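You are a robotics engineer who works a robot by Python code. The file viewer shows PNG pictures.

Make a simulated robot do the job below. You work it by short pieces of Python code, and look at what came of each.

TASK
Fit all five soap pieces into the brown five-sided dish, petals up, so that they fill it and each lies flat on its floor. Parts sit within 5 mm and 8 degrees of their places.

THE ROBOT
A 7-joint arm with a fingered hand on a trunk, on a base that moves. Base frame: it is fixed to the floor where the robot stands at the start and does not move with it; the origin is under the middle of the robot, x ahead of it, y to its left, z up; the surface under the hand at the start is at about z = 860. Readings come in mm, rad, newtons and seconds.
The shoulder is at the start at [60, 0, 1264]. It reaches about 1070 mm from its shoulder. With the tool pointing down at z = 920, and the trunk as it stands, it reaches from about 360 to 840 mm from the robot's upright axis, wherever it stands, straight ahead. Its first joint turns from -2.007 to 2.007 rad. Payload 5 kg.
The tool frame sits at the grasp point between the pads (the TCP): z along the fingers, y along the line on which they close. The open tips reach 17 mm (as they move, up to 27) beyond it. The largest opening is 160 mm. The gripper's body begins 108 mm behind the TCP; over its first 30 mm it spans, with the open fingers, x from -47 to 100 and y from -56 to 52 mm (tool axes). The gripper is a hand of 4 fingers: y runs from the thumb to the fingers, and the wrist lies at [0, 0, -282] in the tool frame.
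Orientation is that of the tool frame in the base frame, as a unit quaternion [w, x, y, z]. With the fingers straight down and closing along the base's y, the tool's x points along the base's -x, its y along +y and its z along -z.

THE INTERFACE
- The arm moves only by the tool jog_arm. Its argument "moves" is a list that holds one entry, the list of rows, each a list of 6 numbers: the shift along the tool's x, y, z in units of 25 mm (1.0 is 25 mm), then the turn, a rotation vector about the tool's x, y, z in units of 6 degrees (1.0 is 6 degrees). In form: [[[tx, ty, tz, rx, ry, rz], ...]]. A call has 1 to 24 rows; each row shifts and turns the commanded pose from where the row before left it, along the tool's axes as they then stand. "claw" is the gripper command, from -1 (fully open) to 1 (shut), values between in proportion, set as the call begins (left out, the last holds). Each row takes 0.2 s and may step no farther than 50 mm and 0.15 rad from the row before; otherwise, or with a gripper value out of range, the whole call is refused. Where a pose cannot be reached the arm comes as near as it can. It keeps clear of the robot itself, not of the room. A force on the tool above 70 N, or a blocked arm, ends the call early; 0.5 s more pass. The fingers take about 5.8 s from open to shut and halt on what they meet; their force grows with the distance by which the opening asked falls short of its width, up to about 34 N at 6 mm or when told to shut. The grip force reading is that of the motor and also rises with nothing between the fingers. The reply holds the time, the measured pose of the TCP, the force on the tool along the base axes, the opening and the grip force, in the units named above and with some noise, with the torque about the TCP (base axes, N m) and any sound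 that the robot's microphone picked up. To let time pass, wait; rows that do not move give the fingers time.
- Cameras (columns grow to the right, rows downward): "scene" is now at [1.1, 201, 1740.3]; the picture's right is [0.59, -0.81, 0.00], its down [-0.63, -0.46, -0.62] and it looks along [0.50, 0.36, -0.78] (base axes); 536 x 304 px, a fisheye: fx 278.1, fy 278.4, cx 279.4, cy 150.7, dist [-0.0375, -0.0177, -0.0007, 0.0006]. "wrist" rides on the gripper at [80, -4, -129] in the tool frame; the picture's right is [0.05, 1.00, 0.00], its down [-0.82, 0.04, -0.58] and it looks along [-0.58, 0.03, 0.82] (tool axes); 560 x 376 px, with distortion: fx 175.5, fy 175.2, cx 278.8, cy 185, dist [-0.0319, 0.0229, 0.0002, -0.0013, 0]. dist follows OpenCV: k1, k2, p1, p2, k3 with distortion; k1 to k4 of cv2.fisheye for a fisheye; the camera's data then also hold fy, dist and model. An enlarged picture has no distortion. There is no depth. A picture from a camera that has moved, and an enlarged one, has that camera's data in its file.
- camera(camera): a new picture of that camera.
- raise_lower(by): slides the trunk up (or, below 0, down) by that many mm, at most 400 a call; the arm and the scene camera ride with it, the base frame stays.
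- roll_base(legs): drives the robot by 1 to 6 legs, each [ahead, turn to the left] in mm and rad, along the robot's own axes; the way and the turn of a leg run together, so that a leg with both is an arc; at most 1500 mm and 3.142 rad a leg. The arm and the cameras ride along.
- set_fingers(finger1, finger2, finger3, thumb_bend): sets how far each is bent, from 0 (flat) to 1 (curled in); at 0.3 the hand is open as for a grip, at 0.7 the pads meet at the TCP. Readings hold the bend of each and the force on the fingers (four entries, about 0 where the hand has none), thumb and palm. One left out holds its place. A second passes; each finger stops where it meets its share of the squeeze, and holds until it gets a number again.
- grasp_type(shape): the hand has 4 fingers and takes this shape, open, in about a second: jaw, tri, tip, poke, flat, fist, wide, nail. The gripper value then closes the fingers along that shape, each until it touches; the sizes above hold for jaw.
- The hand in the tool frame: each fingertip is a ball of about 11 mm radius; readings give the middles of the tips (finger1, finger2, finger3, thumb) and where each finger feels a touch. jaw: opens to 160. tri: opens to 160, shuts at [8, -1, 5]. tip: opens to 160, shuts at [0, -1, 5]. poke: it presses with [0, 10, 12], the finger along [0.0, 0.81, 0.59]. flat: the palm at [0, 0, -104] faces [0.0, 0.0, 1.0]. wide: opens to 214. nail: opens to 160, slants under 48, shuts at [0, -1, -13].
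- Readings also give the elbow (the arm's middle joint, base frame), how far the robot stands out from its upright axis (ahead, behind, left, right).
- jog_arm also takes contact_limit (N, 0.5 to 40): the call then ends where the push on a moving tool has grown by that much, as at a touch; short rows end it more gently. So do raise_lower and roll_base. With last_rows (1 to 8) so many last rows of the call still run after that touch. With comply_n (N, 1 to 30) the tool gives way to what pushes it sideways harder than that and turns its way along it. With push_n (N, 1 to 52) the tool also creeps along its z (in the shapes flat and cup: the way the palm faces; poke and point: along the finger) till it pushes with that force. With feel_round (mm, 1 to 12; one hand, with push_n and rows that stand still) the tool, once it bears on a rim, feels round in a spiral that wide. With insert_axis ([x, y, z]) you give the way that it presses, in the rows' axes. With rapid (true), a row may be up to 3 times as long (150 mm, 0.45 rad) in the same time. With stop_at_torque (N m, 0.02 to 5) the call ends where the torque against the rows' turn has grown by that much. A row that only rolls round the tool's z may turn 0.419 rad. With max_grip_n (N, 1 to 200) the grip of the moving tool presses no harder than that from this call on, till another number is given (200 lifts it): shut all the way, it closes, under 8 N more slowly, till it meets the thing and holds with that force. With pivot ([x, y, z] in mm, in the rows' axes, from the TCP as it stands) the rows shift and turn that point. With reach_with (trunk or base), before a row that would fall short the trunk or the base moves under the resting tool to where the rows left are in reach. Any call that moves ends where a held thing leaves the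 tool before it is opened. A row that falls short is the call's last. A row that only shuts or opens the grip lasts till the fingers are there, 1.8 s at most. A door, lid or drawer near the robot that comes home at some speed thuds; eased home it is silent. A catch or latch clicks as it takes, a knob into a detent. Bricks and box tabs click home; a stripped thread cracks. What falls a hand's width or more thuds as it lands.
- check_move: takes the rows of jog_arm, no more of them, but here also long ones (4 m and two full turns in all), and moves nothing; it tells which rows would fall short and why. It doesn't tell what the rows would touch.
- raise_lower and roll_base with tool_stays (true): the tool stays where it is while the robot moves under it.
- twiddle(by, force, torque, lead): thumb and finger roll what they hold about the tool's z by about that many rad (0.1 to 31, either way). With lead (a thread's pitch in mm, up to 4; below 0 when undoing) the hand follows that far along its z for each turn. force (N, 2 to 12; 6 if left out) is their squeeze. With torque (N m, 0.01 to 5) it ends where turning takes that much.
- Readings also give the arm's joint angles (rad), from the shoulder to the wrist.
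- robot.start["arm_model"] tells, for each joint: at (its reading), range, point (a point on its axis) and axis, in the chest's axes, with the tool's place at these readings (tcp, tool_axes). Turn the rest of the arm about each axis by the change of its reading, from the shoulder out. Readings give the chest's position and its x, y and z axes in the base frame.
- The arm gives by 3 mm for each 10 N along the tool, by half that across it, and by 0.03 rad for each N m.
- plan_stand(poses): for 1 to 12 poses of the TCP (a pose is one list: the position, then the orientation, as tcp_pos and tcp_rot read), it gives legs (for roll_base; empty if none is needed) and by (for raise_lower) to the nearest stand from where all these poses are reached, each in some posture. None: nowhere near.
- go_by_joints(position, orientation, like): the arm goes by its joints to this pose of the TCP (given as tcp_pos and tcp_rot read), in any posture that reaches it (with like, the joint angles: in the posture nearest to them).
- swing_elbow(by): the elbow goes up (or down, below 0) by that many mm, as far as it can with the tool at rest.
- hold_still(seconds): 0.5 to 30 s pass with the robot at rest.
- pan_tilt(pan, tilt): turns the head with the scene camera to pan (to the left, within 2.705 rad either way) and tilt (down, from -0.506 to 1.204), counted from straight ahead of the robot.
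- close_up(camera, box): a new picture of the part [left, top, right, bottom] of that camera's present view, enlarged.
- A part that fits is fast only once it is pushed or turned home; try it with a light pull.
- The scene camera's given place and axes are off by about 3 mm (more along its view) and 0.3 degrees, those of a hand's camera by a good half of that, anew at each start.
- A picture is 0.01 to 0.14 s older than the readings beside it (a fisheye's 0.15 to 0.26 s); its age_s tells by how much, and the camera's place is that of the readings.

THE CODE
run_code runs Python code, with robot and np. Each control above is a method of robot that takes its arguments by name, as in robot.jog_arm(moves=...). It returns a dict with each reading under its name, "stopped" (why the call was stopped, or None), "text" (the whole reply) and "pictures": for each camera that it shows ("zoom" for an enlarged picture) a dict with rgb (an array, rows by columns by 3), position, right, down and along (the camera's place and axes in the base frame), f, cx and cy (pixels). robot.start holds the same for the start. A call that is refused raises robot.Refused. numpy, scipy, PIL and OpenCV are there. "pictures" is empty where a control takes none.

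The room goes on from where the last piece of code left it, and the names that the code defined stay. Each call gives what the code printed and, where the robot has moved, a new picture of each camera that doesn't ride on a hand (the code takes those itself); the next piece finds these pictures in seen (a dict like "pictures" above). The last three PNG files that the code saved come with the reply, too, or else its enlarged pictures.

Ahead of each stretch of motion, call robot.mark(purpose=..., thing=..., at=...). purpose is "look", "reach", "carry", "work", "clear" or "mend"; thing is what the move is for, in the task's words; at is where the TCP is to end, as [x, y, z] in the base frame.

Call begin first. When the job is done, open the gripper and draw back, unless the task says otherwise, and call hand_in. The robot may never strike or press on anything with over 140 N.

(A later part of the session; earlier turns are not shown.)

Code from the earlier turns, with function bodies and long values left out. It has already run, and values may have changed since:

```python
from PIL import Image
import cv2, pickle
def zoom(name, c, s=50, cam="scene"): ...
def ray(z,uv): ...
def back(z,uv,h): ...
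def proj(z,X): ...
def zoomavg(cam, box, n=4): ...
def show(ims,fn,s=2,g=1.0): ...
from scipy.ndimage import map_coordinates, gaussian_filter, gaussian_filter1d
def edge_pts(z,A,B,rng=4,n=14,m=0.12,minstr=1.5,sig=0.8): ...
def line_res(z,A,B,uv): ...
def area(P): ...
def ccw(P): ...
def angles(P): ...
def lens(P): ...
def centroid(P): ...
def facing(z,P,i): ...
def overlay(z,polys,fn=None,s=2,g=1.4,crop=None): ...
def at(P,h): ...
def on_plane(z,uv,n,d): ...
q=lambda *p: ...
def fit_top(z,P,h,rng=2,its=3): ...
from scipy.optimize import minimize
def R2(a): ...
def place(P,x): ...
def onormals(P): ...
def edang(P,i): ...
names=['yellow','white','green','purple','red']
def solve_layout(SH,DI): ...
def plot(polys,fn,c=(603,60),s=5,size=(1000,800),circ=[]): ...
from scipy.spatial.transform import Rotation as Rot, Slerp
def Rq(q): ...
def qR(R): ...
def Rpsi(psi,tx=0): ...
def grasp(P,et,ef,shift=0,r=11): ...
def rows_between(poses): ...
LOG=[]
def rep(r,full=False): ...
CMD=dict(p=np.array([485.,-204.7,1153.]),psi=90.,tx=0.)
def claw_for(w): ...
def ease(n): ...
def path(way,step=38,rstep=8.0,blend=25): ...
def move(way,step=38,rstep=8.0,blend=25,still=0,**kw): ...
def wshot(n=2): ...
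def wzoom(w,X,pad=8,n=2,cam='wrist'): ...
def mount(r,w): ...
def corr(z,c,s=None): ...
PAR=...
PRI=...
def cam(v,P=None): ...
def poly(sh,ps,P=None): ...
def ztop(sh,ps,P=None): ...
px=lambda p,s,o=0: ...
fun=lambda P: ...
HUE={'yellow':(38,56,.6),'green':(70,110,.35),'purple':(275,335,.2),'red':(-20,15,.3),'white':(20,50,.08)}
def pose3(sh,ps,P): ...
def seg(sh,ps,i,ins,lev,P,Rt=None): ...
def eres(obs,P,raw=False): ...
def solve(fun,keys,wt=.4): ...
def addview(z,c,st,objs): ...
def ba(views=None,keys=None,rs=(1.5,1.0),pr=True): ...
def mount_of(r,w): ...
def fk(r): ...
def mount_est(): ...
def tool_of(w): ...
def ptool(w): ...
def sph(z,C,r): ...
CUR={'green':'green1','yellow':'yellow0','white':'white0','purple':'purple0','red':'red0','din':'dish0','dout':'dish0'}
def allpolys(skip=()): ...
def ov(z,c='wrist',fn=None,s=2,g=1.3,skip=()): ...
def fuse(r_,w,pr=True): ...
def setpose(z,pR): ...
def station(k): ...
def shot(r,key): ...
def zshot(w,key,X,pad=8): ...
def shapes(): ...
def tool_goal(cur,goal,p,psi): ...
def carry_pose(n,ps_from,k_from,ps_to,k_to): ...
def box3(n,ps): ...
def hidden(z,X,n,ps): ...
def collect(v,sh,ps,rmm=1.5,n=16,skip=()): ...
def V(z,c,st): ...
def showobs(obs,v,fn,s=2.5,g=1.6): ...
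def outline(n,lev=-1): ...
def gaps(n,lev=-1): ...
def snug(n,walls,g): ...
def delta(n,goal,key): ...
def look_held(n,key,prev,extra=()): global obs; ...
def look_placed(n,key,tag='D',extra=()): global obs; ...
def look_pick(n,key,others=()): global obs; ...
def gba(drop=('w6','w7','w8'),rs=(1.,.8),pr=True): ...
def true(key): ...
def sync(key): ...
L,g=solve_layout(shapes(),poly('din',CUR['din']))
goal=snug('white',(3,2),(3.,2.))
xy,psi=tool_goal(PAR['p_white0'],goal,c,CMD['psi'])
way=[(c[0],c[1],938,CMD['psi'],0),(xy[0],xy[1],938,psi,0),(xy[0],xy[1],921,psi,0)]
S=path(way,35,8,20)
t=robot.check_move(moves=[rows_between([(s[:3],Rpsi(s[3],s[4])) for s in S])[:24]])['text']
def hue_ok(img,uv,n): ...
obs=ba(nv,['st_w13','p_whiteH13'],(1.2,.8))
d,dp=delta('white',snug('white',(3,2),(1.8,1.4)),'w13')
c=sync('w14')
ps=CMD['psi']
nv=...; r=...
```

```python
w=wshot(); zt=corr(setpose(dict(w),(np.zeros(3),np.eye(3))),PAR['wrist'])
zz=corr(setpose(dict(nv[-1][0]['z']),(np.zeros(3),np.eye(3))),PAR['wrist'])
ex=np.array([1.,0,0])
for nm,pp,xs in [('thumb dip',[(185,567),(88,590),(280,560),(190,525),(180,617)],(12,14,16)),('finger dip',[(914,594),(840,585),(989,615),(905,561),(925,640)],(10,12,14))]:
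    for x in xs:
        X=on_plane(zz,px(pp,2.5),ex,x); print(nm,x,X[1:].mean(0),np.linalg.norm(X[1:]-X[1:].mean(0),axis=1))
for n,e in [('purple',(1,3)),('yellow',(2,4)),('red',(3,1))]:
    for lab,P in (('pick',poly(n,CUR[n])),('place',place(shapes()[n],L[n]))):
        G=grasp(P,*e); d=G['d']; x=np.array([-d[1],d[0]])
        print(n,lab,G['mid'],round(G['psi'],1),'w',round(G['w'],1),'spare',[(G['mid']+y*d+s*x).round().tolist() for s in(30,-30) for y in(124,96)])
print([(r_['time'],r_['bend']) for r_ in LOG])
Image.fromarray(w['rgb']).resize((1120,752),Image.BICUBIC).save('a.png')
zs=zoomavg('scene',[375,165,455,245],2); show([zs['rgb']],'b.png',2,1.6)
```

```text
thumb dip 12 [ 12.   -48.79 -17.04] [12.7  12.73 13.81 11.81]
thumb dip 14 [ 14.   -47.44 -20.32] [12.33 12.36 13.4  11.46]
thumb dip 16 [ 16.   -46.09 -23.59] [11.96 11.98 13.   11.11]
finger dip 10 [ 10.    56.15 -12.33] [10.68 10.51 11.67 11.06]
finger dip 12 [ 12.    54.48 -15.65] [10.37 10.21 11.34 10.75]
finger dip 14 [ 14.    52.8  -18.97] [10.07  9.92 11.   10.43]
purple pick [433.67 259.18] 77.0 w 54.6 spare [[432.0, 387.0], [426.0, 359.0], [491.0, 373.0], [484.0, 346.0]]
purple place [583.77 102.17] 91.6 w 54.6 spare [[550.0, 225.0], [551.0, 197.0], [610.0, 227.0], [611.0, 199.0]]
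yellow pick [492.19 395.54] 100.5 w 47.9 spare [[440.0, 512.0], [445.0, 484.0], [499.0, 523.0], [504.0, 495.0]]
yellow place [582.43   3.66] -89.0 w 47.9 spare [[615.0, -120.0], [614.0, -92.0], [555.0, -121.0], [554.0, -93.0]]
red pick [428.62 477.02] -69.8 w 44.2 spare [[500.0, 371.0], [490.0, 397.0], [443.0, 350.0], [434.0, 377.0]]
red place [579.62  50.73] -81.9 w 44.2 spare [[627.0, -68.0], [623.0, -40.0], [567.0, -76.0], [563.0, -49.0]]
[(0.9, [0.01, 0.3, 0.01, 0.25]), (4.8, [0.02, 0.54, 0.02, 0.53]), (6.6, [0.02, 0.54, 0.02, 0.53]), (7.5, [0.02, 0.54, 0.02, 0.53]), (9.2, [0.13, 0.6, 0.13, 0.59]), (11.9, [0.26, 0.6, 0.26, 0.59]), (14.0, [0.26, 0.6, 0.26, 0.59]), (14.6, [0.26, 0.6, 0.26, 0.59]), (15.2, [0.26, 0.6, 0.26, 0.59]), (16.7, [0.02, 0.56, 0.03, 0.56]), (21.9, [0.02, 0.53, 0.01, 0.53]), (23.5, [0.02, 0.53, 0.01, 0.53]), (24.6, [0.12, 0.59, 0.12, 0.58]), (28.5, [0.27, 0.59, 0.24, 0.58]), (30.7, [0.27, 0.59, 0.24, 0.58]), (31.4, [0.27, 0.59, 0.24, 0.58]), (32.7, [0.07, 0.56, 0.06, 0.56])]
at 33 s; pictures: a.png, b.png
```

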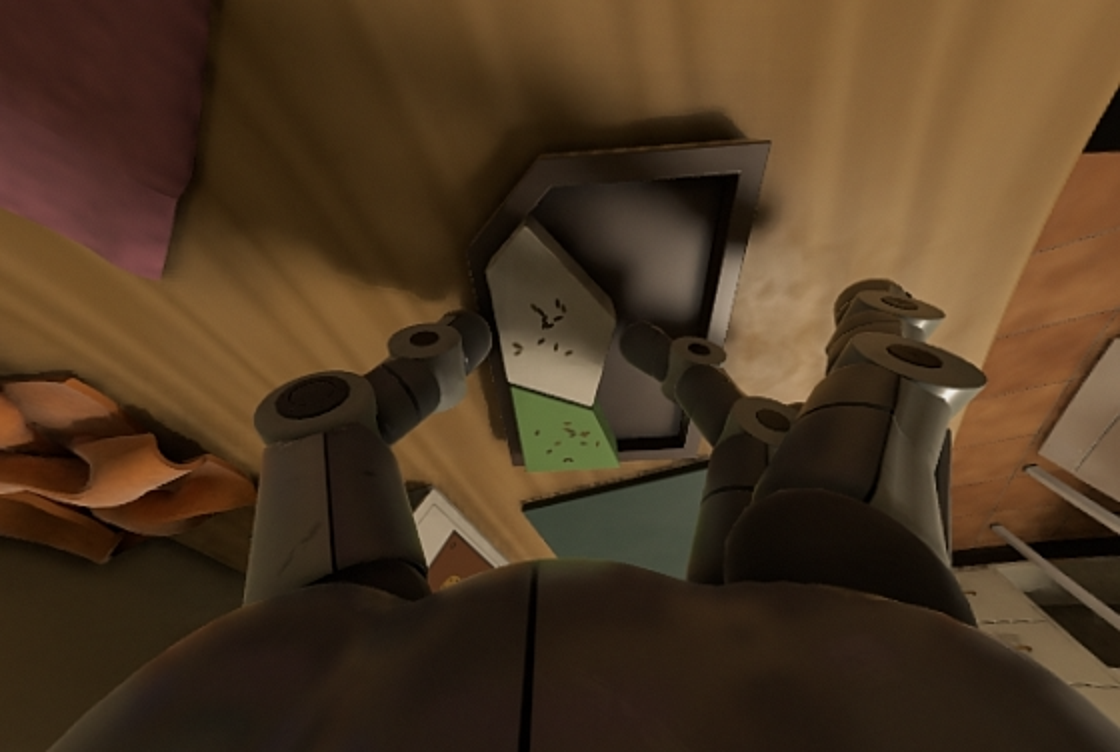

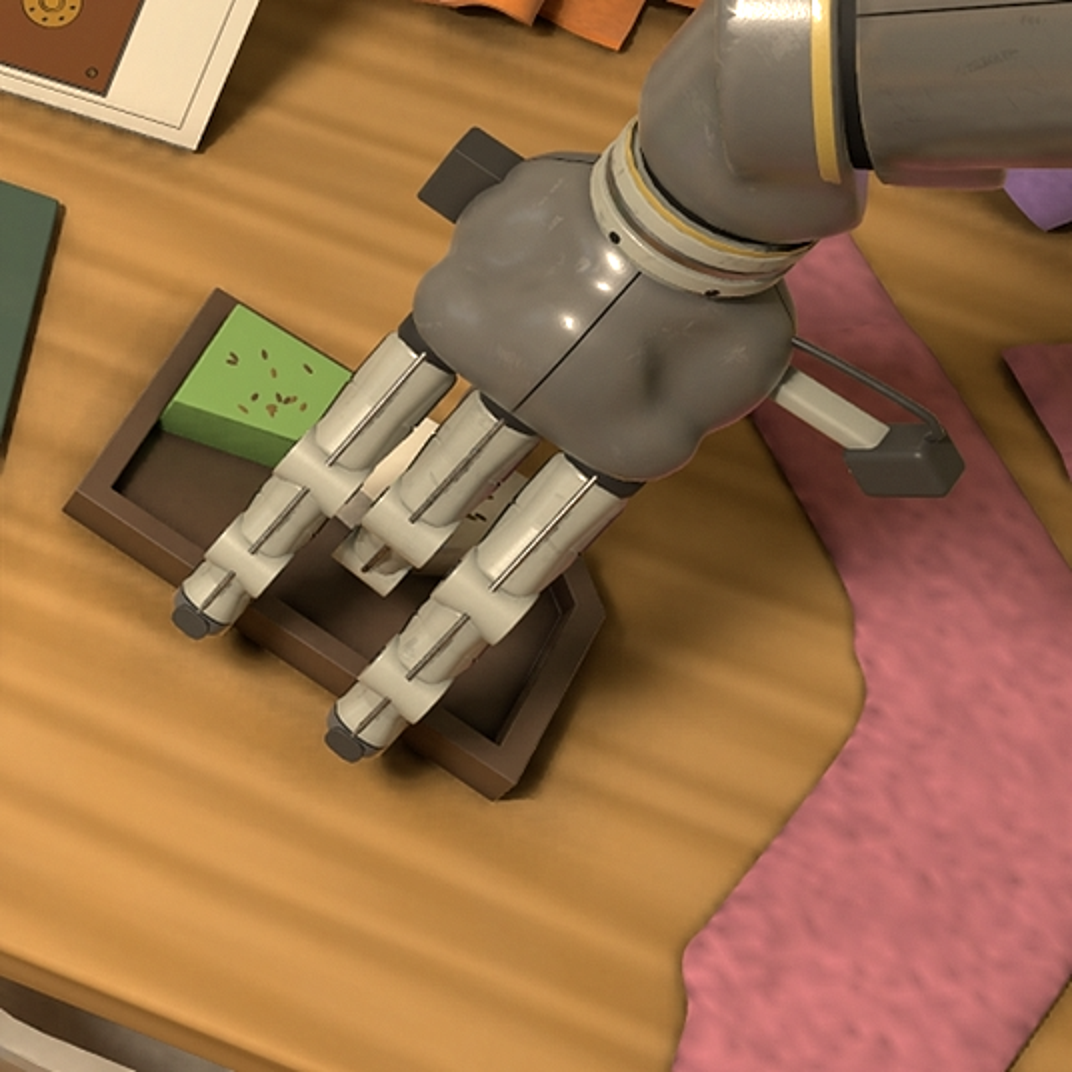

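```python
G=grasp(poly('purple','purple0'),1,3,0); xy=G['mid']+.5*G['d']
robot.mark(purpose='reach',thing='purple soap piece',at=[float(xy[0]),float(xy[1]),892])
c=sync('w16'); ps=CMD['psi']
way=[(c[0],c[1],940,ps,0),(xy[0],xy[1],945,G['psi'],-4),(xy[0],xy[1],924,G['psi'],-4)]
r=move(way,38,8.3,18,claw=claw_for(71),still=1)
w,nv=look_pick('purple','w17',['yellow'])
obs=ba(nv,['st_w17'],(2.5,1.2,.8))
show([showobs(obs,x[0],None,1.5,1.3) for x in nv],'b.png',1)
```

```text
16 rows
cmd [433.79 259.67 924.  ] 77.05
t 36.3 stop None pos [434.0, 258.1, 923.5] psi 77.12 zax [0.64 3.62] F [0.5, -1.0, -0.1] w 70.2 gf 0.0
  tips [[30.6, 123.8, -14.8], [-0.5, 45.8, 5.7], [-30.6, 124.5, -14.5], [-0.2, -48.2, 3.1]] ff [0.1, 0.0, 0.0, 0.0, 0.0, 0.0] q [-0.579, 0.627, -0.003, 2.133, 0.047, 0.391, -1.004]
fused [434.23 258.61 923.33] psi 77.11 zax [0.73 3.69] dev [[-0.2, -0.5, 0.2], [0.9, 0.9, 0.4], [-0.8, -0.5, -0.8]]
edges 9 med res 0.45 t 0
st_w17 [ 0.01 -0.03  0.18  0.02 -0.04  0.02] +- [0.2  0.22 0.19 0.07 0.06 0.05]
at 36 s; pictures: scene, a.png, b.png
```

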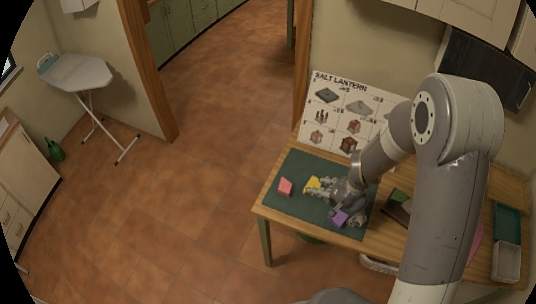

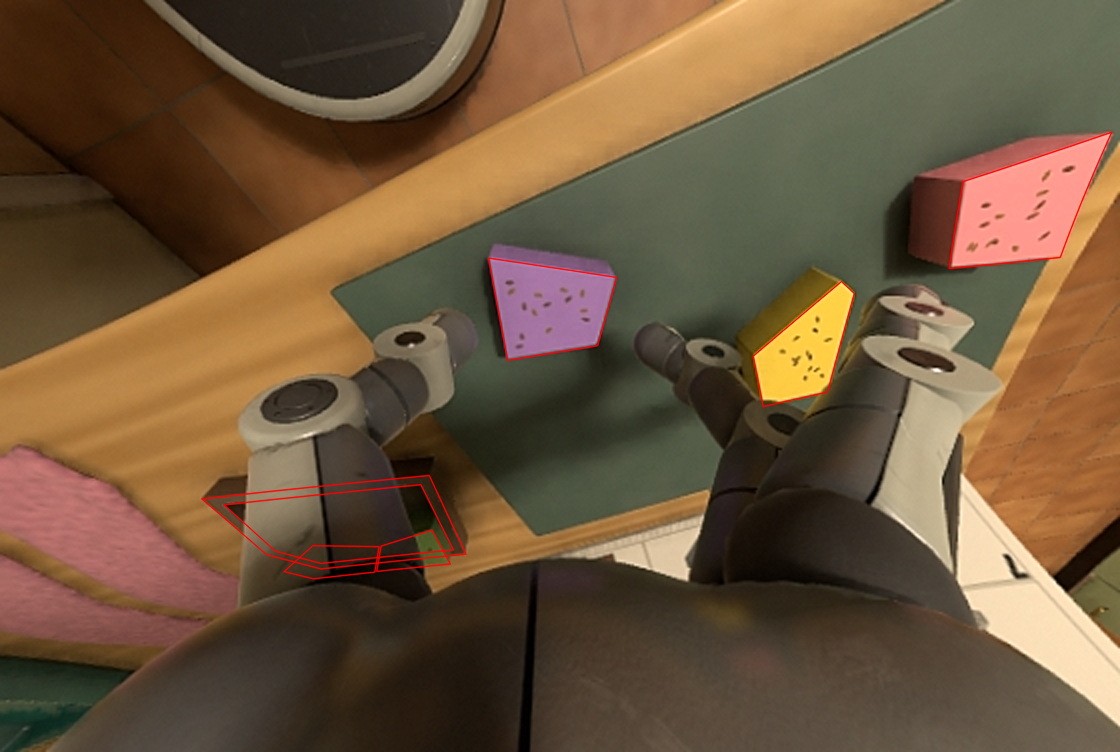

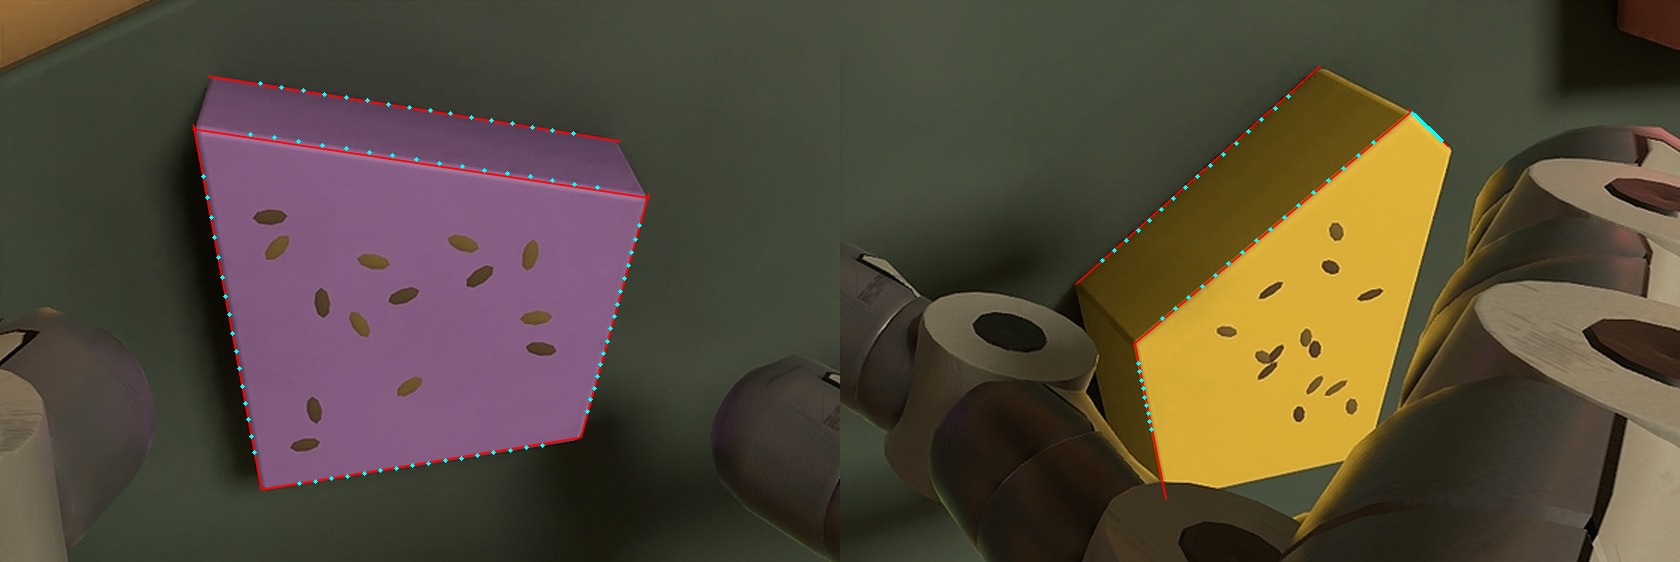

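```python
addview(zshot(w,'w17',box3('red','red0'),6),'wrist','w17',['red0'])
obs=gba(drop=('w6','w7','w8','w14','w15'),rs=(.9,),pr=False); gaps('green');gaps('white')
print({k:PAR[k] for k in ('wrist','ztop','zrim','h','depth')})
sync('w17'); G=grasp(poly('purple','purple0'),1,3,0); xy=G['mid']+.5*G['d']
r=move([(xy[0],xy[1],PAR['ztop'][0]+1.8,G['psi'],-4)],step=11,still=1)
w=shot(r,'w18'); za=zshot(w,'w18',box3('purple','purple0')); nv=addview(za,'wrist','w18',['purple0']); obs=ba(nv,['st_w18'],(2,1))
ok=len(obs)>=4 and np.median(np.abs(eres(obs,PAR)))<1; print(ok,true('w18')[0],xy)
if ok:
    r=rep(robot.jog_arm(moves=[[[0.]*6]],claw=claw_for(G['w']-10),max_grip_n=10)); print(r.get('touch'))
    w=shot(r,'w19'); zb=zshot(w,'w19',box3('purple','purple0'))
    ov(w,fn='a.png'); show([ov(za,s=1.5),ov(zb,s=1.5)],'b.png',1)
else: ov(w,fn='a.png')
```

```text
green gaps  wall3 {2: 1.59, 3: 1.6} wall4 {0: 0.43, 3: 0.25} white {1: 1.39, 2: 1.43} | bottom over floor [-0. -0. -0. -0.]
white gaps  wall2 {1: 0.38, 2: 0.55} wall3 {2: 0.45, 3: 0.76} green {3: 1.43, 4: 1.39} | bottom over floor [-0. -0. -0. -0. -0.]
{'wrist': array([ 0.97, -0.36,  0.57, -0.07, -0.02, -0.08]), 'ztop': array([890.1]), 'zrim': array([876.77]), 'h': array([23.53]), 'depth': array([9.99])}
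4 rows
cmd [433.78 259.59 891.9 ] 77.03
t 37.4 stop None pos [433.2, 260.0, 891.6] psi 77.13 zax [0.75 3.6 ] F [-0.1, -0.1, -1.0] w 70.2 gf 0.0
  tips [[30.6, 123.8, -14.8], [-0.5, 45.8, 5.7], [-30.6, 124.5, -14.5], [-0.2, -48.2, 3.1]] ff [0.1, 0.1, 0.0, 0.1, 0.1, 0.0] q [-0.571, 0.705, 0.01, 2.117, 0.065, 0.319, -0.988]
fused [433.19 260.36 891.77] psi 77.18 zax [0.75 3.66] dev [[0.0, -0.4, -0.2], [0.7, 0.0, 0.3], [-0.9, 0.4, -0.1]]
edges 5 med res 0.54 t 0
st_w18 [-0.47  0.33  0.2  -0.02 -0.05 -0.  ] +- [0.2  0.21 0.28 0.07 0.07 0.08]
True [433.51 259.68 891.79] [433.78 259.59]
t 38.5 stop None pos [433.3, 260.1, 891.3] psi 77.13 zax [0.75 3.6 ] F [0.1, -0.6, 0.0] w 51.1 gf 9.8
  tips [[30.0, 113.0, -5.1], [0.0, 35.4, 6.4], [-30.2, 112.2, -5.2], [-0.3, -38.1, 4.5]] ff [0.0, 8.6, 0.0, 0.1, 8.6, 0.0] q [-0.571, 0.705, 0.01, 2.117, 0.065, 0.319, -0.988]
[None, [0.8, 26.3, 4.7], None, [1.0, -27.8, 4.3]]
fused [433.32 260.46 891.61] psi 77.18 zax [0.75 3.66] dev [[-0.0, -0.4, -0.3], [0.8, 0.0, 0.4], [-1.0, 0.4, -0.2]]
at 38 s; pictures: scene, a.png, b.png
```

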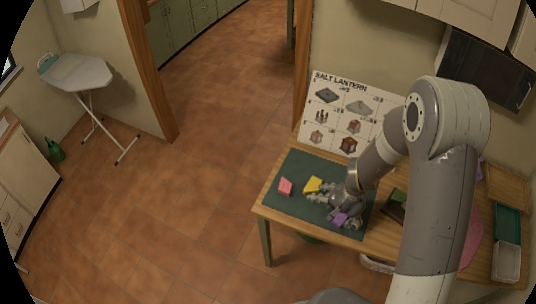

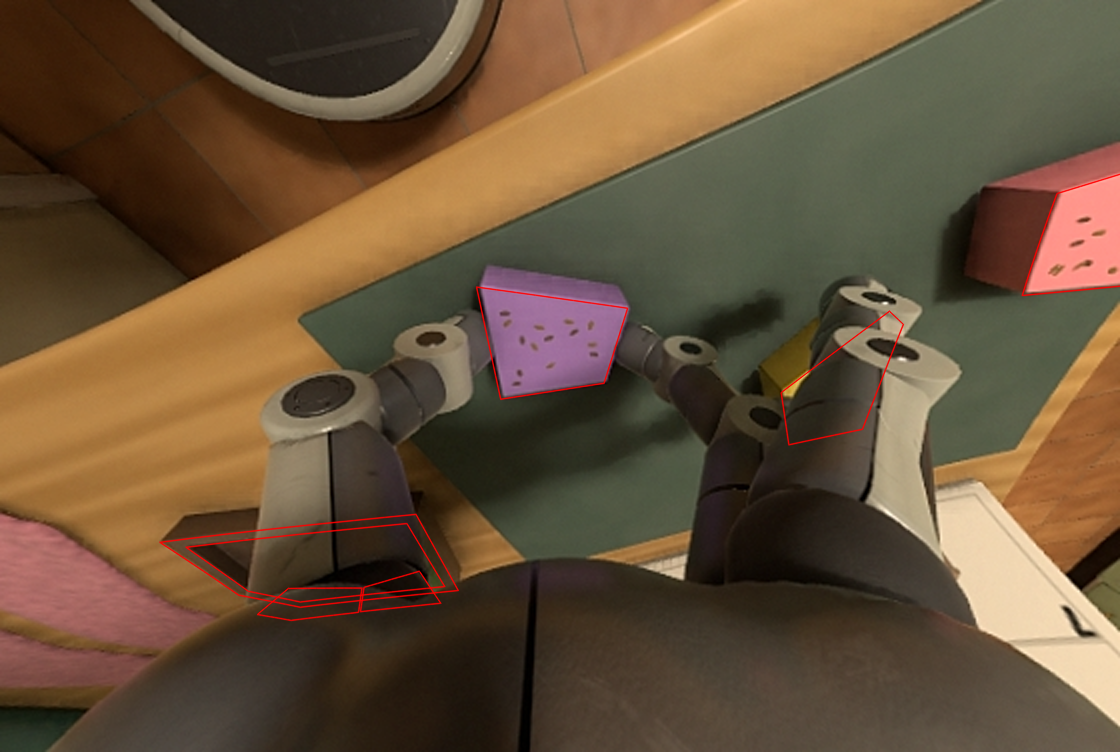

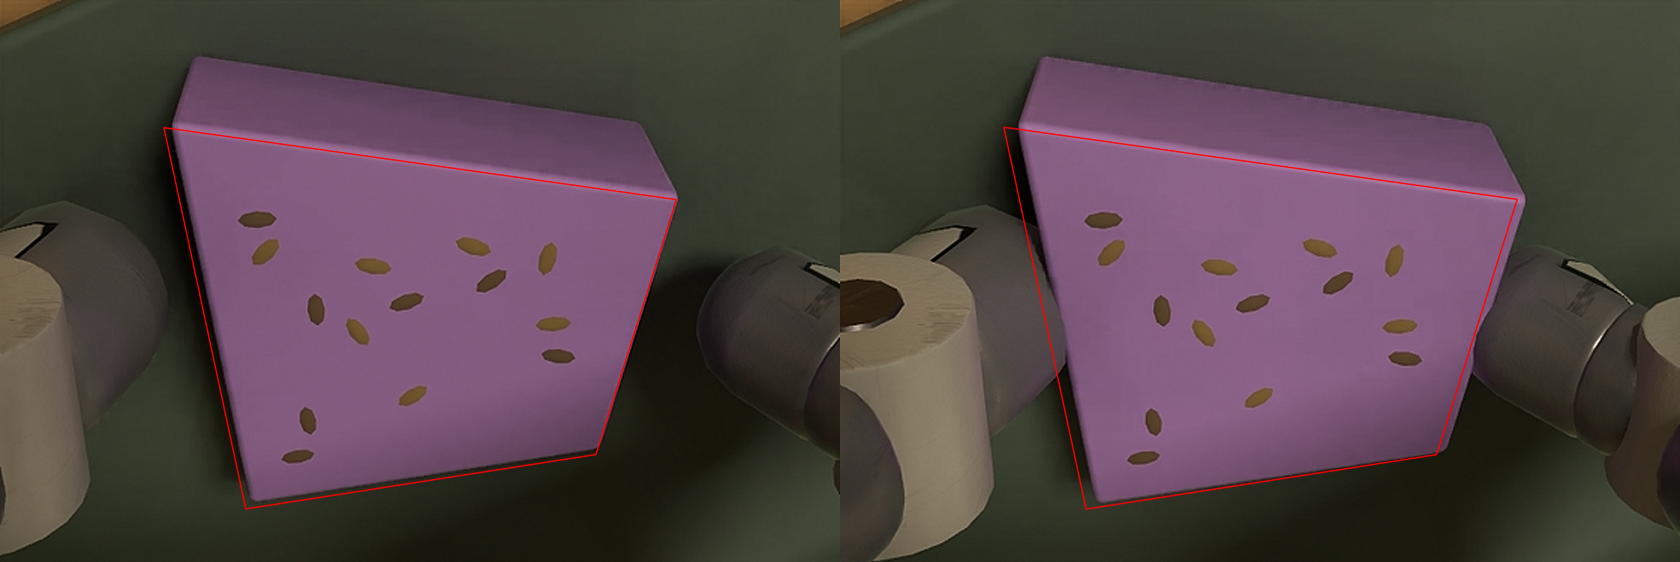

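```python
def pdist(A,B):
    s=max(max(((B-A[i])@n).min() for i,n in enumerate(onormals(A))),max(((A-B[i])@n).min() for i,n in enumerate(onormals(B))))
    return s
def clear(n,x):
    Q=place(shapes()[n],x); D=poly('din',CUR['din']); nd=onormals(D)
    return np.array([(-(Q-D[w])@nd[w]).min() for w in range(5)]+[pdist(Q,poly(m,CUR[m])) for m in names if m!=n and 'D' in CUR[m]])
def roomiest(n,x0,wt=None):
    f=lambda x:.15*np.log(np.sum(np.exp(-np.clip(clear(n,x*[1,1,.03])-(0 if wt is None else wt),-10,20)/.15)))
    s=minimize(f,x0/[1,1,.03],method='Nelder-Mead',options=dict(initial_simplex=np.vstack([np.zeros(3),np.eye(3)*.5])+x0/[1,1,.03],xatol=1e-3,fatol=1e-4)); return s.x*[1,1,.03]
L,g=solve_layout(shapes(),poly('din',CUR['din']))
goal=roomiest('purple',L['purple']); print(goal,clear('purple',goal)); sg=snug('purple',(0,4),.4); print(sg,clear('purple',sg))
gy=roomiest('yellow',L['yellow']); print('yellow',gy,clear('yellow',gy))
PAR['st_w19']=PAR['st_w18'].copy(); c=sync('w19')
xy,psi=tool_goal(PAR['p_purple0']+np.r_[.8*G['d'],0],goal,c,CMD['psi']); print(xy,psi)
robot.mark(purpose='carry',thing='purple soap piece',at=[float(xy[0]),float(xy[1]),896])
way=[(c[0],c[1],932,CMD['psi'],-4),(xy[0],xy[1],932,psi,-4),(xy[0],xy[1],920,psi,-4)]
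r=move(way,30,8,20,still=1)
nv=look_held('purple','w20','w19'); _=showobs(obs,nv[-1][0],'a.png'); _=showobs(obs,nv[0][0],'b.png')
```

```text
[582.37  98.33   0.25] [ 1.33 87.37 84.03 43.23  3.22  1.41  1.46]
[581.73 101.23   0.25] [ 0.4  90.19 86.74 44.14  0.4   2.95  1.44]
yellow [583.66   1.09  -3.31] [ 1.09  1.45  1.18 19.84 99.23  1.13 51.81]
[583.51  99.83] 91.45168281854141
13 rows
cmd [583.51  99.83 920.  ] 91.45
t 41.4 stop None pos [583.6, 101.6, 918.8] psi 91.61 zax [-0.06  4.24] F [-0.2, 0.6, 0.2] w 51.2 gf 9.9
  tips [[30.1, 94.5, 5.1], [0.0, 35.4, 6.4], [-30.5, 96.2, 4.6], [-0.3, -38.1, 4.5]] ff [0.1, 8.6, 0.1, 0.0, 8.5, 0.1] q [-0.079, 0.759, 0.091, 1.847, -0.136, 0.613, -1.628]
fused [583.7  101.26 919.01] psi 91.61 zax [-0.08  4.24] dev [[-0.1, 0.3, -0.2], [0.4, 0.4, -0.3], [-0.4, -0.9, 0.7]]
edges 29 med res 0.49 t 2
st_w20 [-0.28 -0.29 -0.29  0.07 -0.1  -0.11] +- [0.22 0.22 0.13 0.06 0.06 0.05]
p_purpleH20 [581.85  99.31  14.49 917.33   1.2   -1.21] +- [0.21 0.15 0.29 0.31 0.77 0.46]
purple gaps  wall0 {0: 1.08, 1: 1.27} wall4 {0: 1.83, 3: 1.77} green {2: 1.24, 3: 1.23} | bottom over floor [27.2 25.9 27.2 28. ]
at 41 s; pictures: scene, a.png, b.png
```

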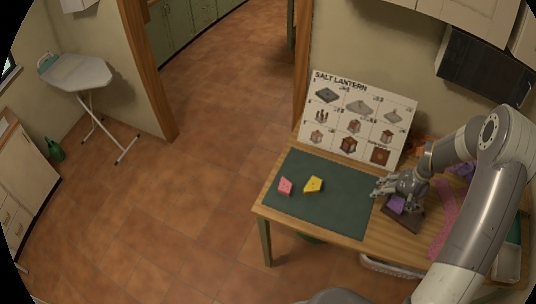

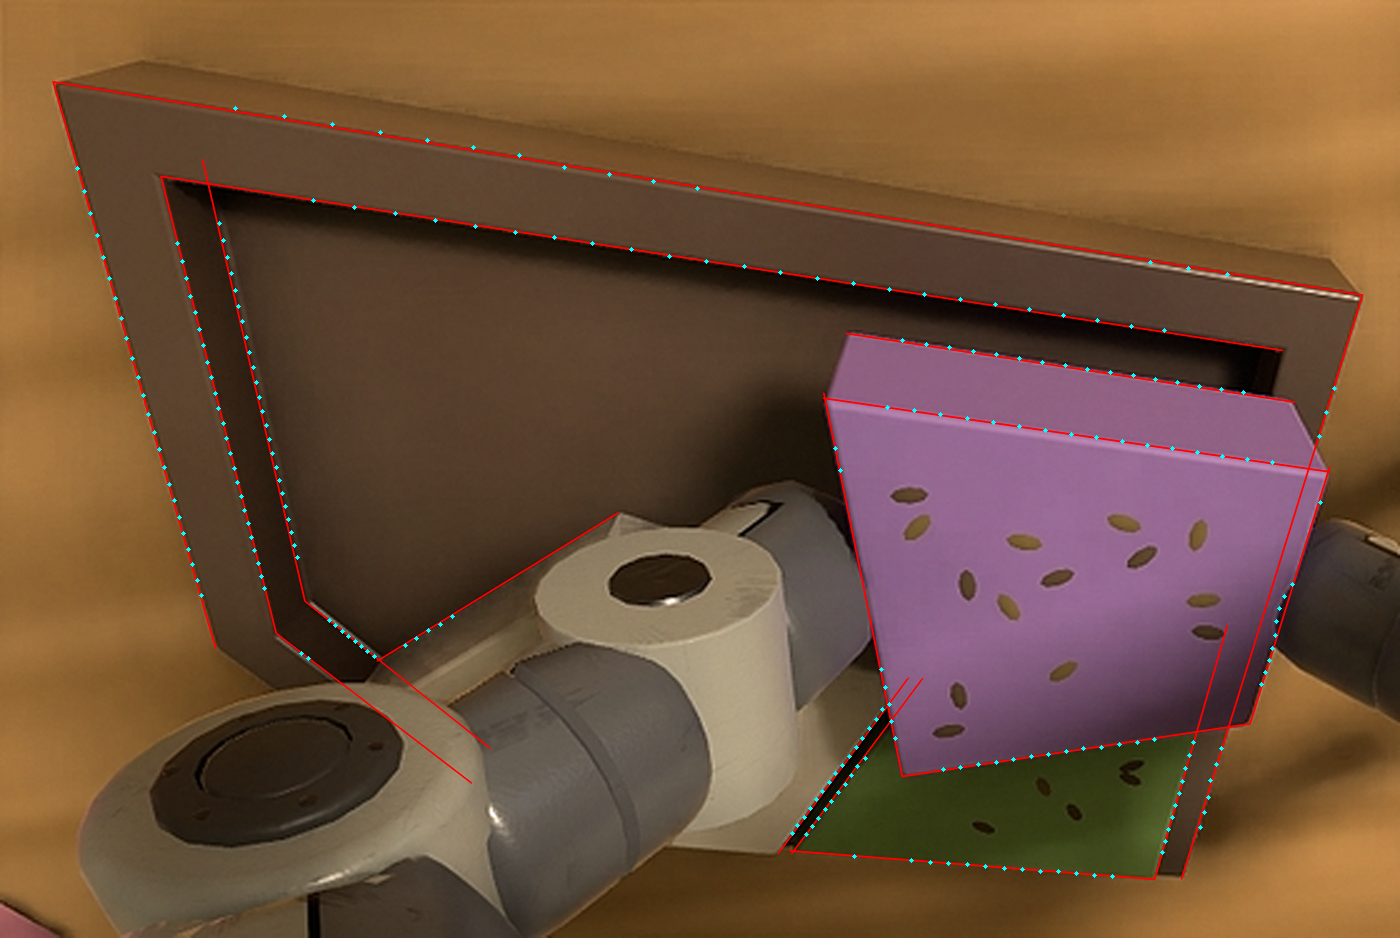

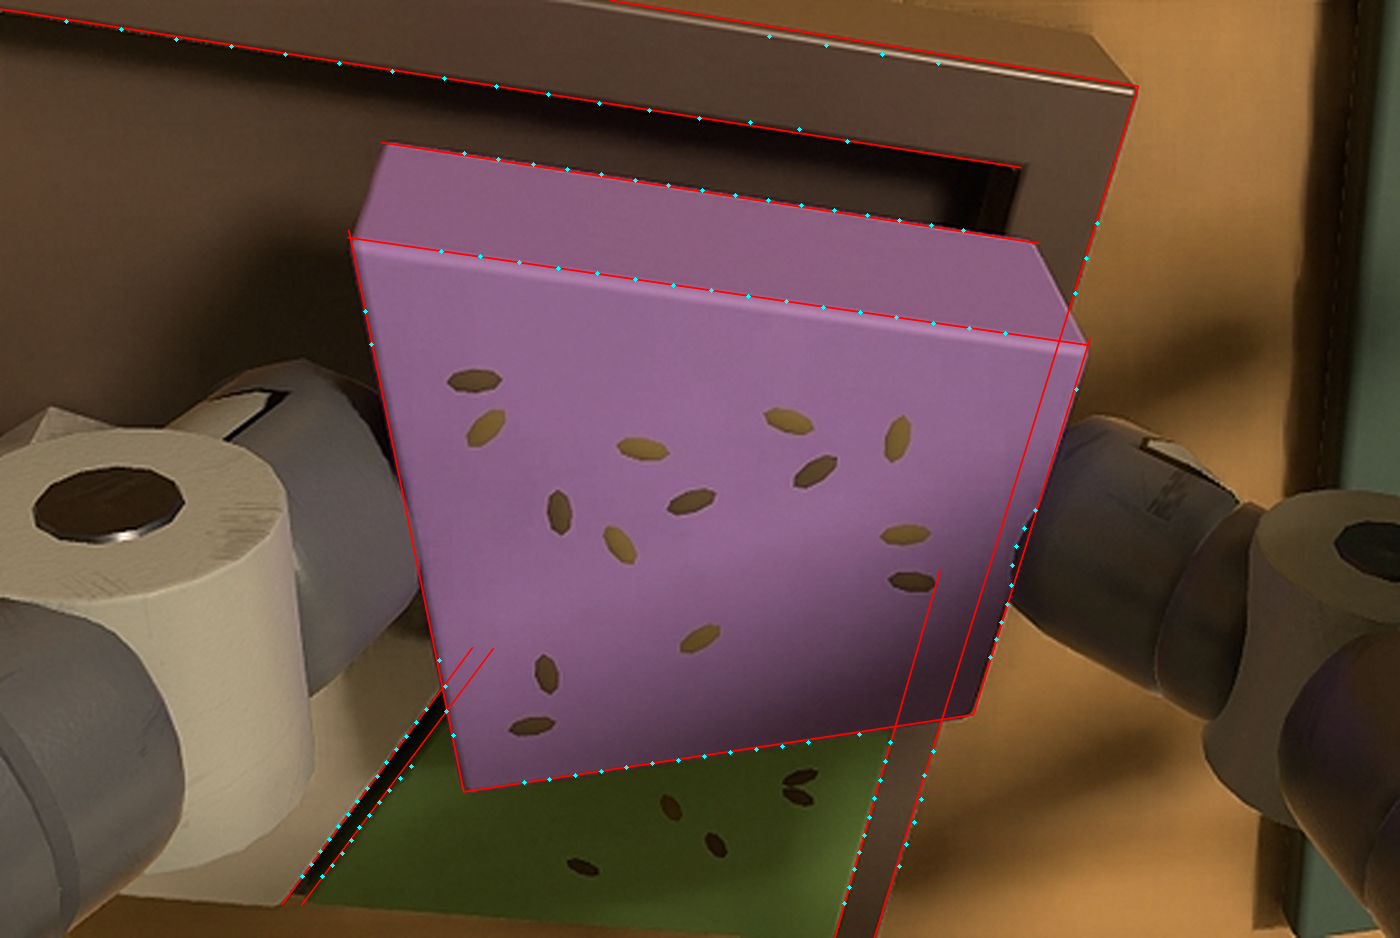

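```python
c=sync('w20'); ps=CMD['psi']
r=move([(c[0]-.1,c[1]-.2,c[2]-4,ps,-3.6),(c[0]+.2,c[1]-.2,c[2]-22.3,ps,-3.4)],step=3.5,blend=1.5,contact_limit=2.5,still=1)
nv=look_held('purple','w21','w20'); _=showobs(obs,nv[0][0],'a.png')
```

```text
10 rows
cmd [583.37 100.46 896.64] 91.45
t 43.6 stop None pos [585.6, 100.7, 899.4] psi 91.72 zax [-0.05  3.55] F [-0.9, 0.4, 0.0] w 51.2 gf 9.7
  tips [[30.1, 94.5, 5.1], [0.0, 35.4, 6.4], [-30.5, 96.2, 4.6], [-0.3, -38.1, 4.5]] ff [0.0, 8.5, 0.0, 0.0, 8.4, 0.0] q [-0.093, 0.803, 0.079, 1.831, -0.141, 0.583, -1.606]
fused [585.06 100.69 899.04] psi 91.63 zax [-0.13  3.51] dev [[0.5, 0.0, 0.4], [0.3, 0.1, -0.6], [-1.1, -0.1, 0.3]]
edges 27 med res 0.54 t 1
st_w21 [-0.29 -0.75 -0.5   0.08 -0.1  -0.09] +- [0.21 0.21 0.12 0.06 0.06 0.05]
p_purpleH21 [582.61  98.52  14.55 897.35   0.87  -1.26] +- [0.21 0.14 0.28 0.3  0.72 0.47]
purple gaps  wall0 {0: 1.91, 1: 2.17} wall4 {0: 2.69, 3: 2.59} green {2: 0.66, 3: 0.7} | bottom over floor [7.1 6.  7.4 7.9]
at 44 s; pictures: scene, a.png
```

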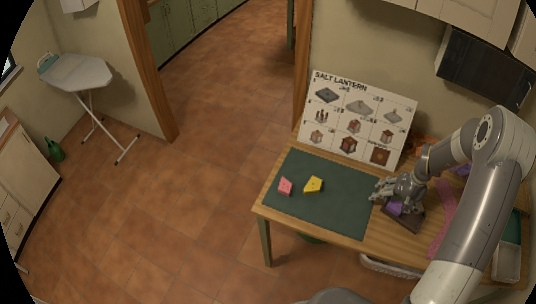

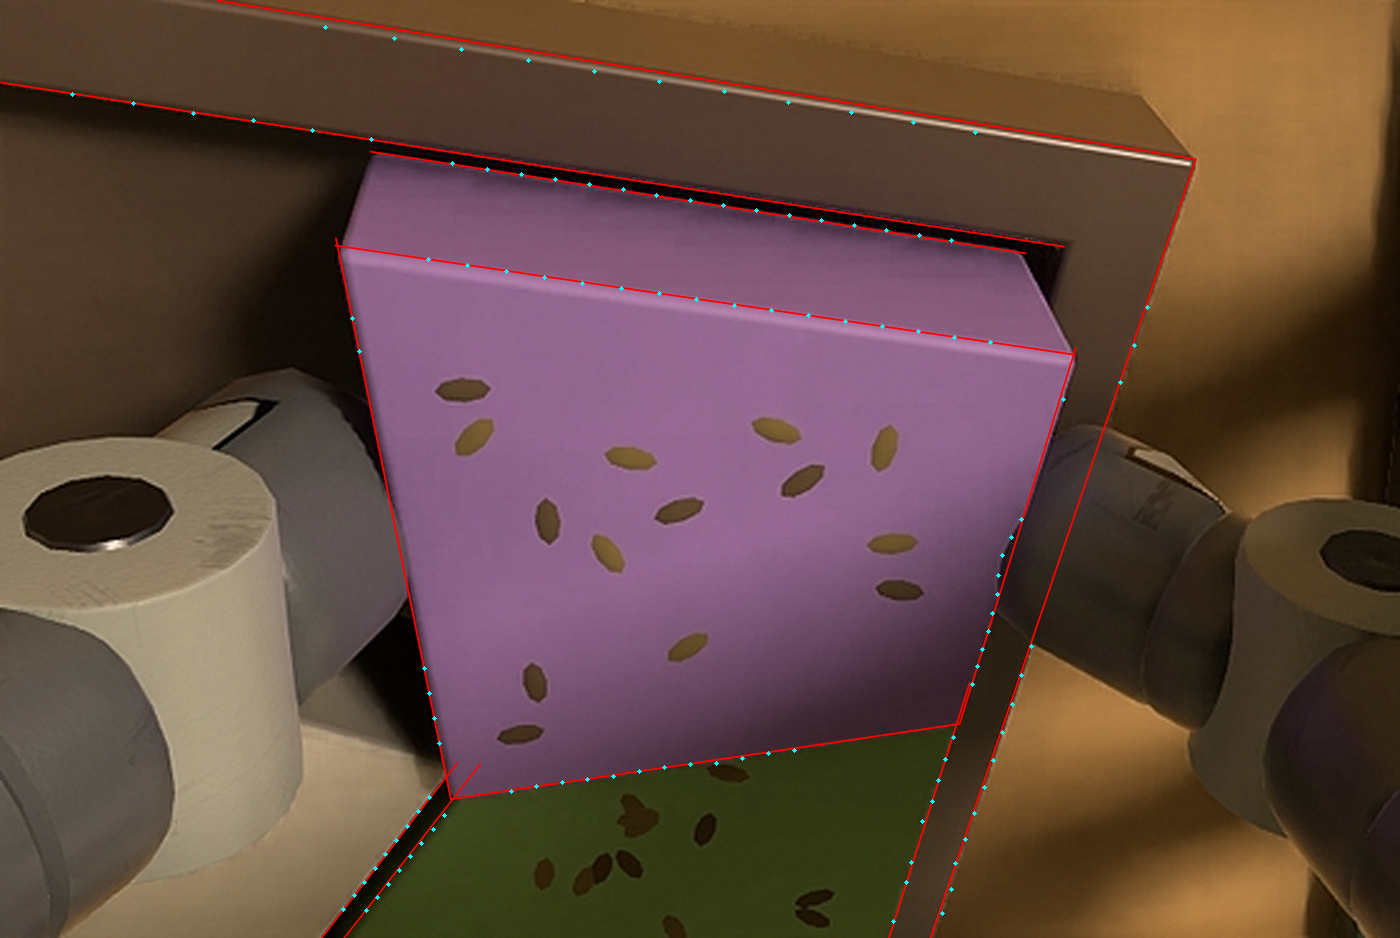

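```python
c=sync('w21'); ps=CMD['psi']
d,dp=delta('purple',snug('purple',(0,4),(.8,.3)),'w21'); print(d,dp)
r=move([(c[0]+d[0],c[1]+d[1],c[2]-2,ps,-3.4)],step=1.5,still=1)
nv=look_held('purple','w22','w21'); _=showobs(obs,nv[0][0],'a.png')
```

```text
[-0.88  2.48] -0.20772248609236166
4 rows
cmd [583.14 102.53 896.87] 91.45
t 44.6 stop None pos [583.5, 102.9, 895.6] psi 91.72 zax [-0.17  3.55] F [1.0, 0.3, -1.1] w 51.2 gf 9.9
  tips [[30.1, 94.5, 5.1], [0.0, 35.4, 6.4], [-30.5, 96.2, 4.6], [-0.3, -38.1, 4.5]] ff [0.0, 8.6, 0.1, 0.0, 8.6, 0.1] q [-0.098, 0.806, 0.079, 1.833, -0.14, 0.578, -1.6]
fused [583.25 102.85 896.12] psi 91.62 zax [-0.21  3.5 ] dev [[0.3, 0.0, -0.5], [0.6, 0.3, 0.2], [-1.1, -0.4, 0.3]]
edges 27 med res 0.61 t 1
st_w22 [-0.42 -0.14 -0.73 -0.01 -0.1  -0.12] +- [0.21 0.2  0.12 0.06 0.06 0.05]
p_purpleH22 [582.52 100.3   15.02 893.12   2.25  -2.98] +- [0.23 0.15 0.33 0.33 0.82 0.5 ]
purple gaps  wall0 {0: 2.07, 1: 2.87} wall4 {0: 0.49, 3: 0.1} green {2: -0.68, 3: -0.21} | bottom over floor [3.  0.4 3.6 4.9]
at 45 s; pictures: scene, a.png
```

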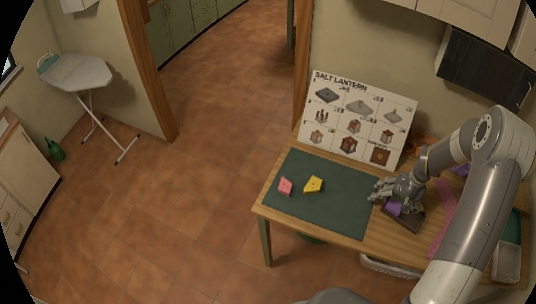

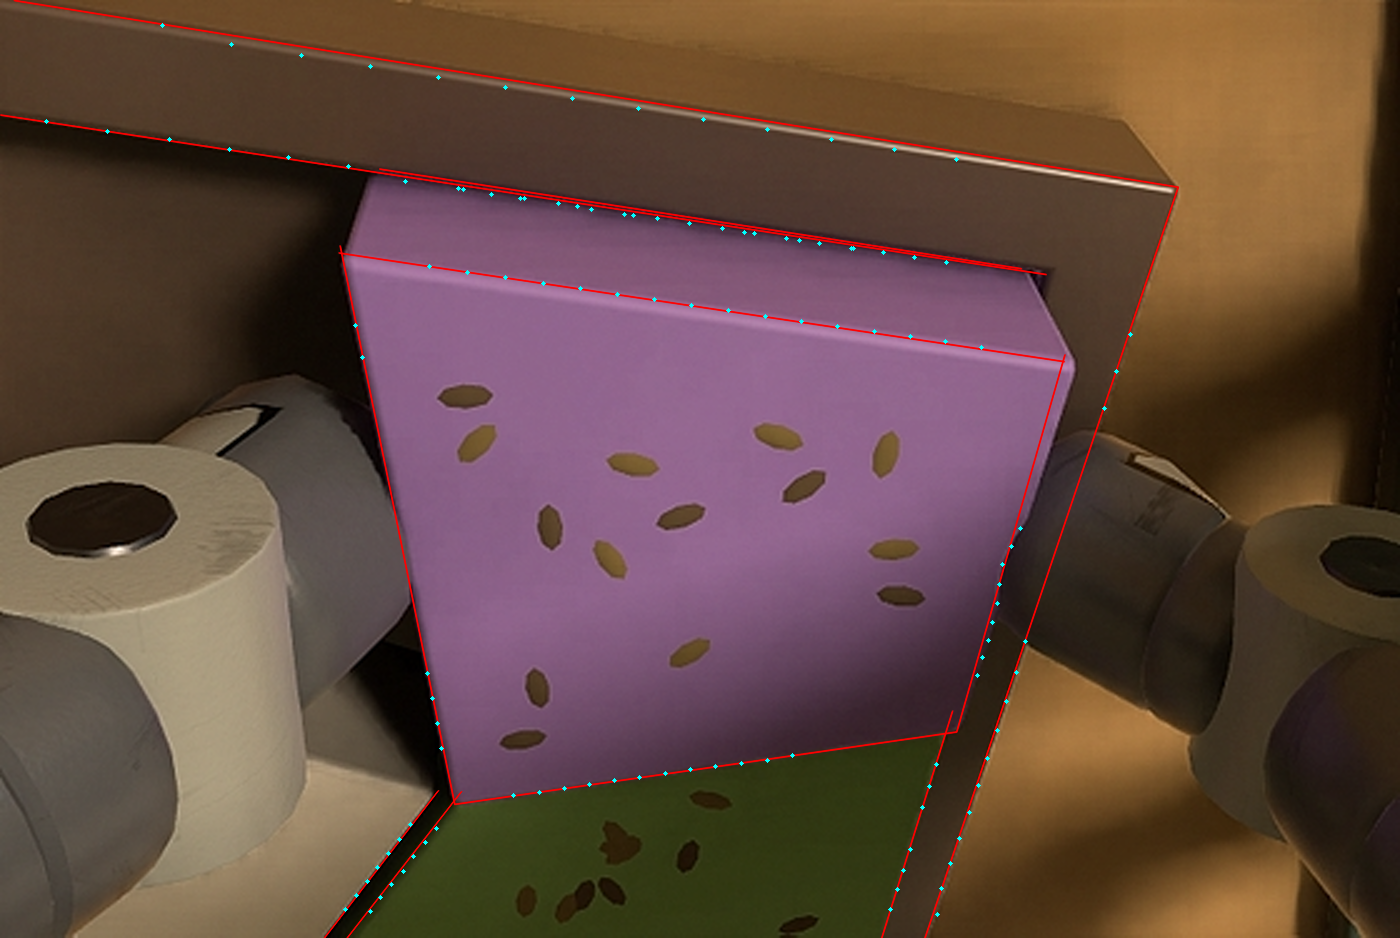

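```python
def carry_pose(n,ps_from,k_from,ps_to,k_to,sg=(2,2,.05,1,2,2)):
    R,t=pose3(n,ps_from,PAR); (p0,R0),(p1,R1)=true(k_from),true(k_to)
    D=R1@R0.T; t=p1+D@(t-p0); R=D@R
    zz=R[:,2]; ax=np.cross([0,0,1.],zz); Rt=Rot.from_rotvec(ax).as_matrix(); Rz=Rt.T@R
    PAR['p_'+ps_to]=np.r_[t[:2],np.arctan2(Rz[1,0],Rz[0,0]),t[2],np.degrees(ax[:2])]
    PRI['p_'+ps_to]=(PAR['p_'+ps_to].copy(),np.array(sg,float)); CUR[n]=ps_to
carry_pose('purple','purpleH21','w21','purpleH22','w22'); gaps('purple')
collect1=collect
def collect(v,sh,ps,rmm=1.5,n=20,skip=()):
    out=[]; z=cam(v)
    for o in collect1(v,sh,ps,rmm,n,skip):
        if sh in names and o['lev'] in('b','bc') and ('H' in ps or 'D' in ps):
            A,B,_=seg(sh,ps,o['i'],o['ins'],o['lev'],PAR)
            if min(A[2],B[2])<PAR['zrim'][0]:
                X=back(z,proj(z,np.linspace(A,B,5)[1:4]),PAR['zrim'][0])[:,:2]; D=poly('din',v['cur']['din'])
                if max(((X-D[w])@nn).mean() for w,nn in enumerate(onormals(D)))>-1.2: continue
        out.append(o)
    return out
g=clear('purple',PAR['p_purpleH22'][:3]); print(g)
if g[4]<1.2:
    c=sync('w22')
    robot.mark(purpose='clear',thing='purple soap piece',at=[float(c[0]),float(c[1]),935])
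    r=rep(robot.jog_arm(moves=[[[0.]*6]],claw=claw_for(61)))
    nv=look_placed('purple','w23'); print(clear('purple',PAR['p_purpleD']))
    _=showobs(obs,nv[0][0],'a.png');_=showobs(obs,nv[-1][0],'b.png')
```

```text
purple gaps  wall0 {0: 0.49, 1: 0.76} wall4 {0: 0.81, 3: 0.7} green {2: 1.39, 3: 1.44} | bottom over floor [4.8 3.8 5.1 5.6]
[ 0.   89.39 86.45 44.36  1.09  3.02  1.98]
t 46.0 stop None pos [583.6, 103.0, 895.5] psi 91.72 zax [-0.05  3.55] F [1.1, 1.0, 0.2] w 60.0 gf 0.1
  tips [[30.8, 122.5, -13.5], [-0.5, 39.9, 5.9], [-30.4, 120.9, -12.1], [0.2, -43.7, 4.1]] ff [0.0, 0.0, 0.0, 0.0, 0.1, 0.1] q [-0.098, 0.806, 0.079, 1.833, -0.14, 0.576, -1.6]
fused [583.43 102.93 896.07] psi 91.64 zax [-0.13  3.5 ] dev [[0.2, 0.1, -0.6], [0.8, 0.2, 0.3], [-1.3, -0.4, 0.3]]
edges 27 med res 0.64 t 1
st_w23 [-0.49  0.05 -0.77  0.03 -0.08 -0.03] +- [0.2  0.19 0.11 0.06 0.06 0.05]
p_purpleD [581.42 101.42  14.39] +- [0.11 0.07 0.18]
purple gaps  wall0 {0: 0.05, 1: 0.13} wall4 {0: 0.26, 3: 0.27} green {2: 1.81, 3: 1.71} | bottom over floor [-0. -0. -0. -0.]
[ 0.05 90.32 87.08 44.45  0.26  3.29  1.71]
at 46 s; pictures: scene, a.png, b.png
```

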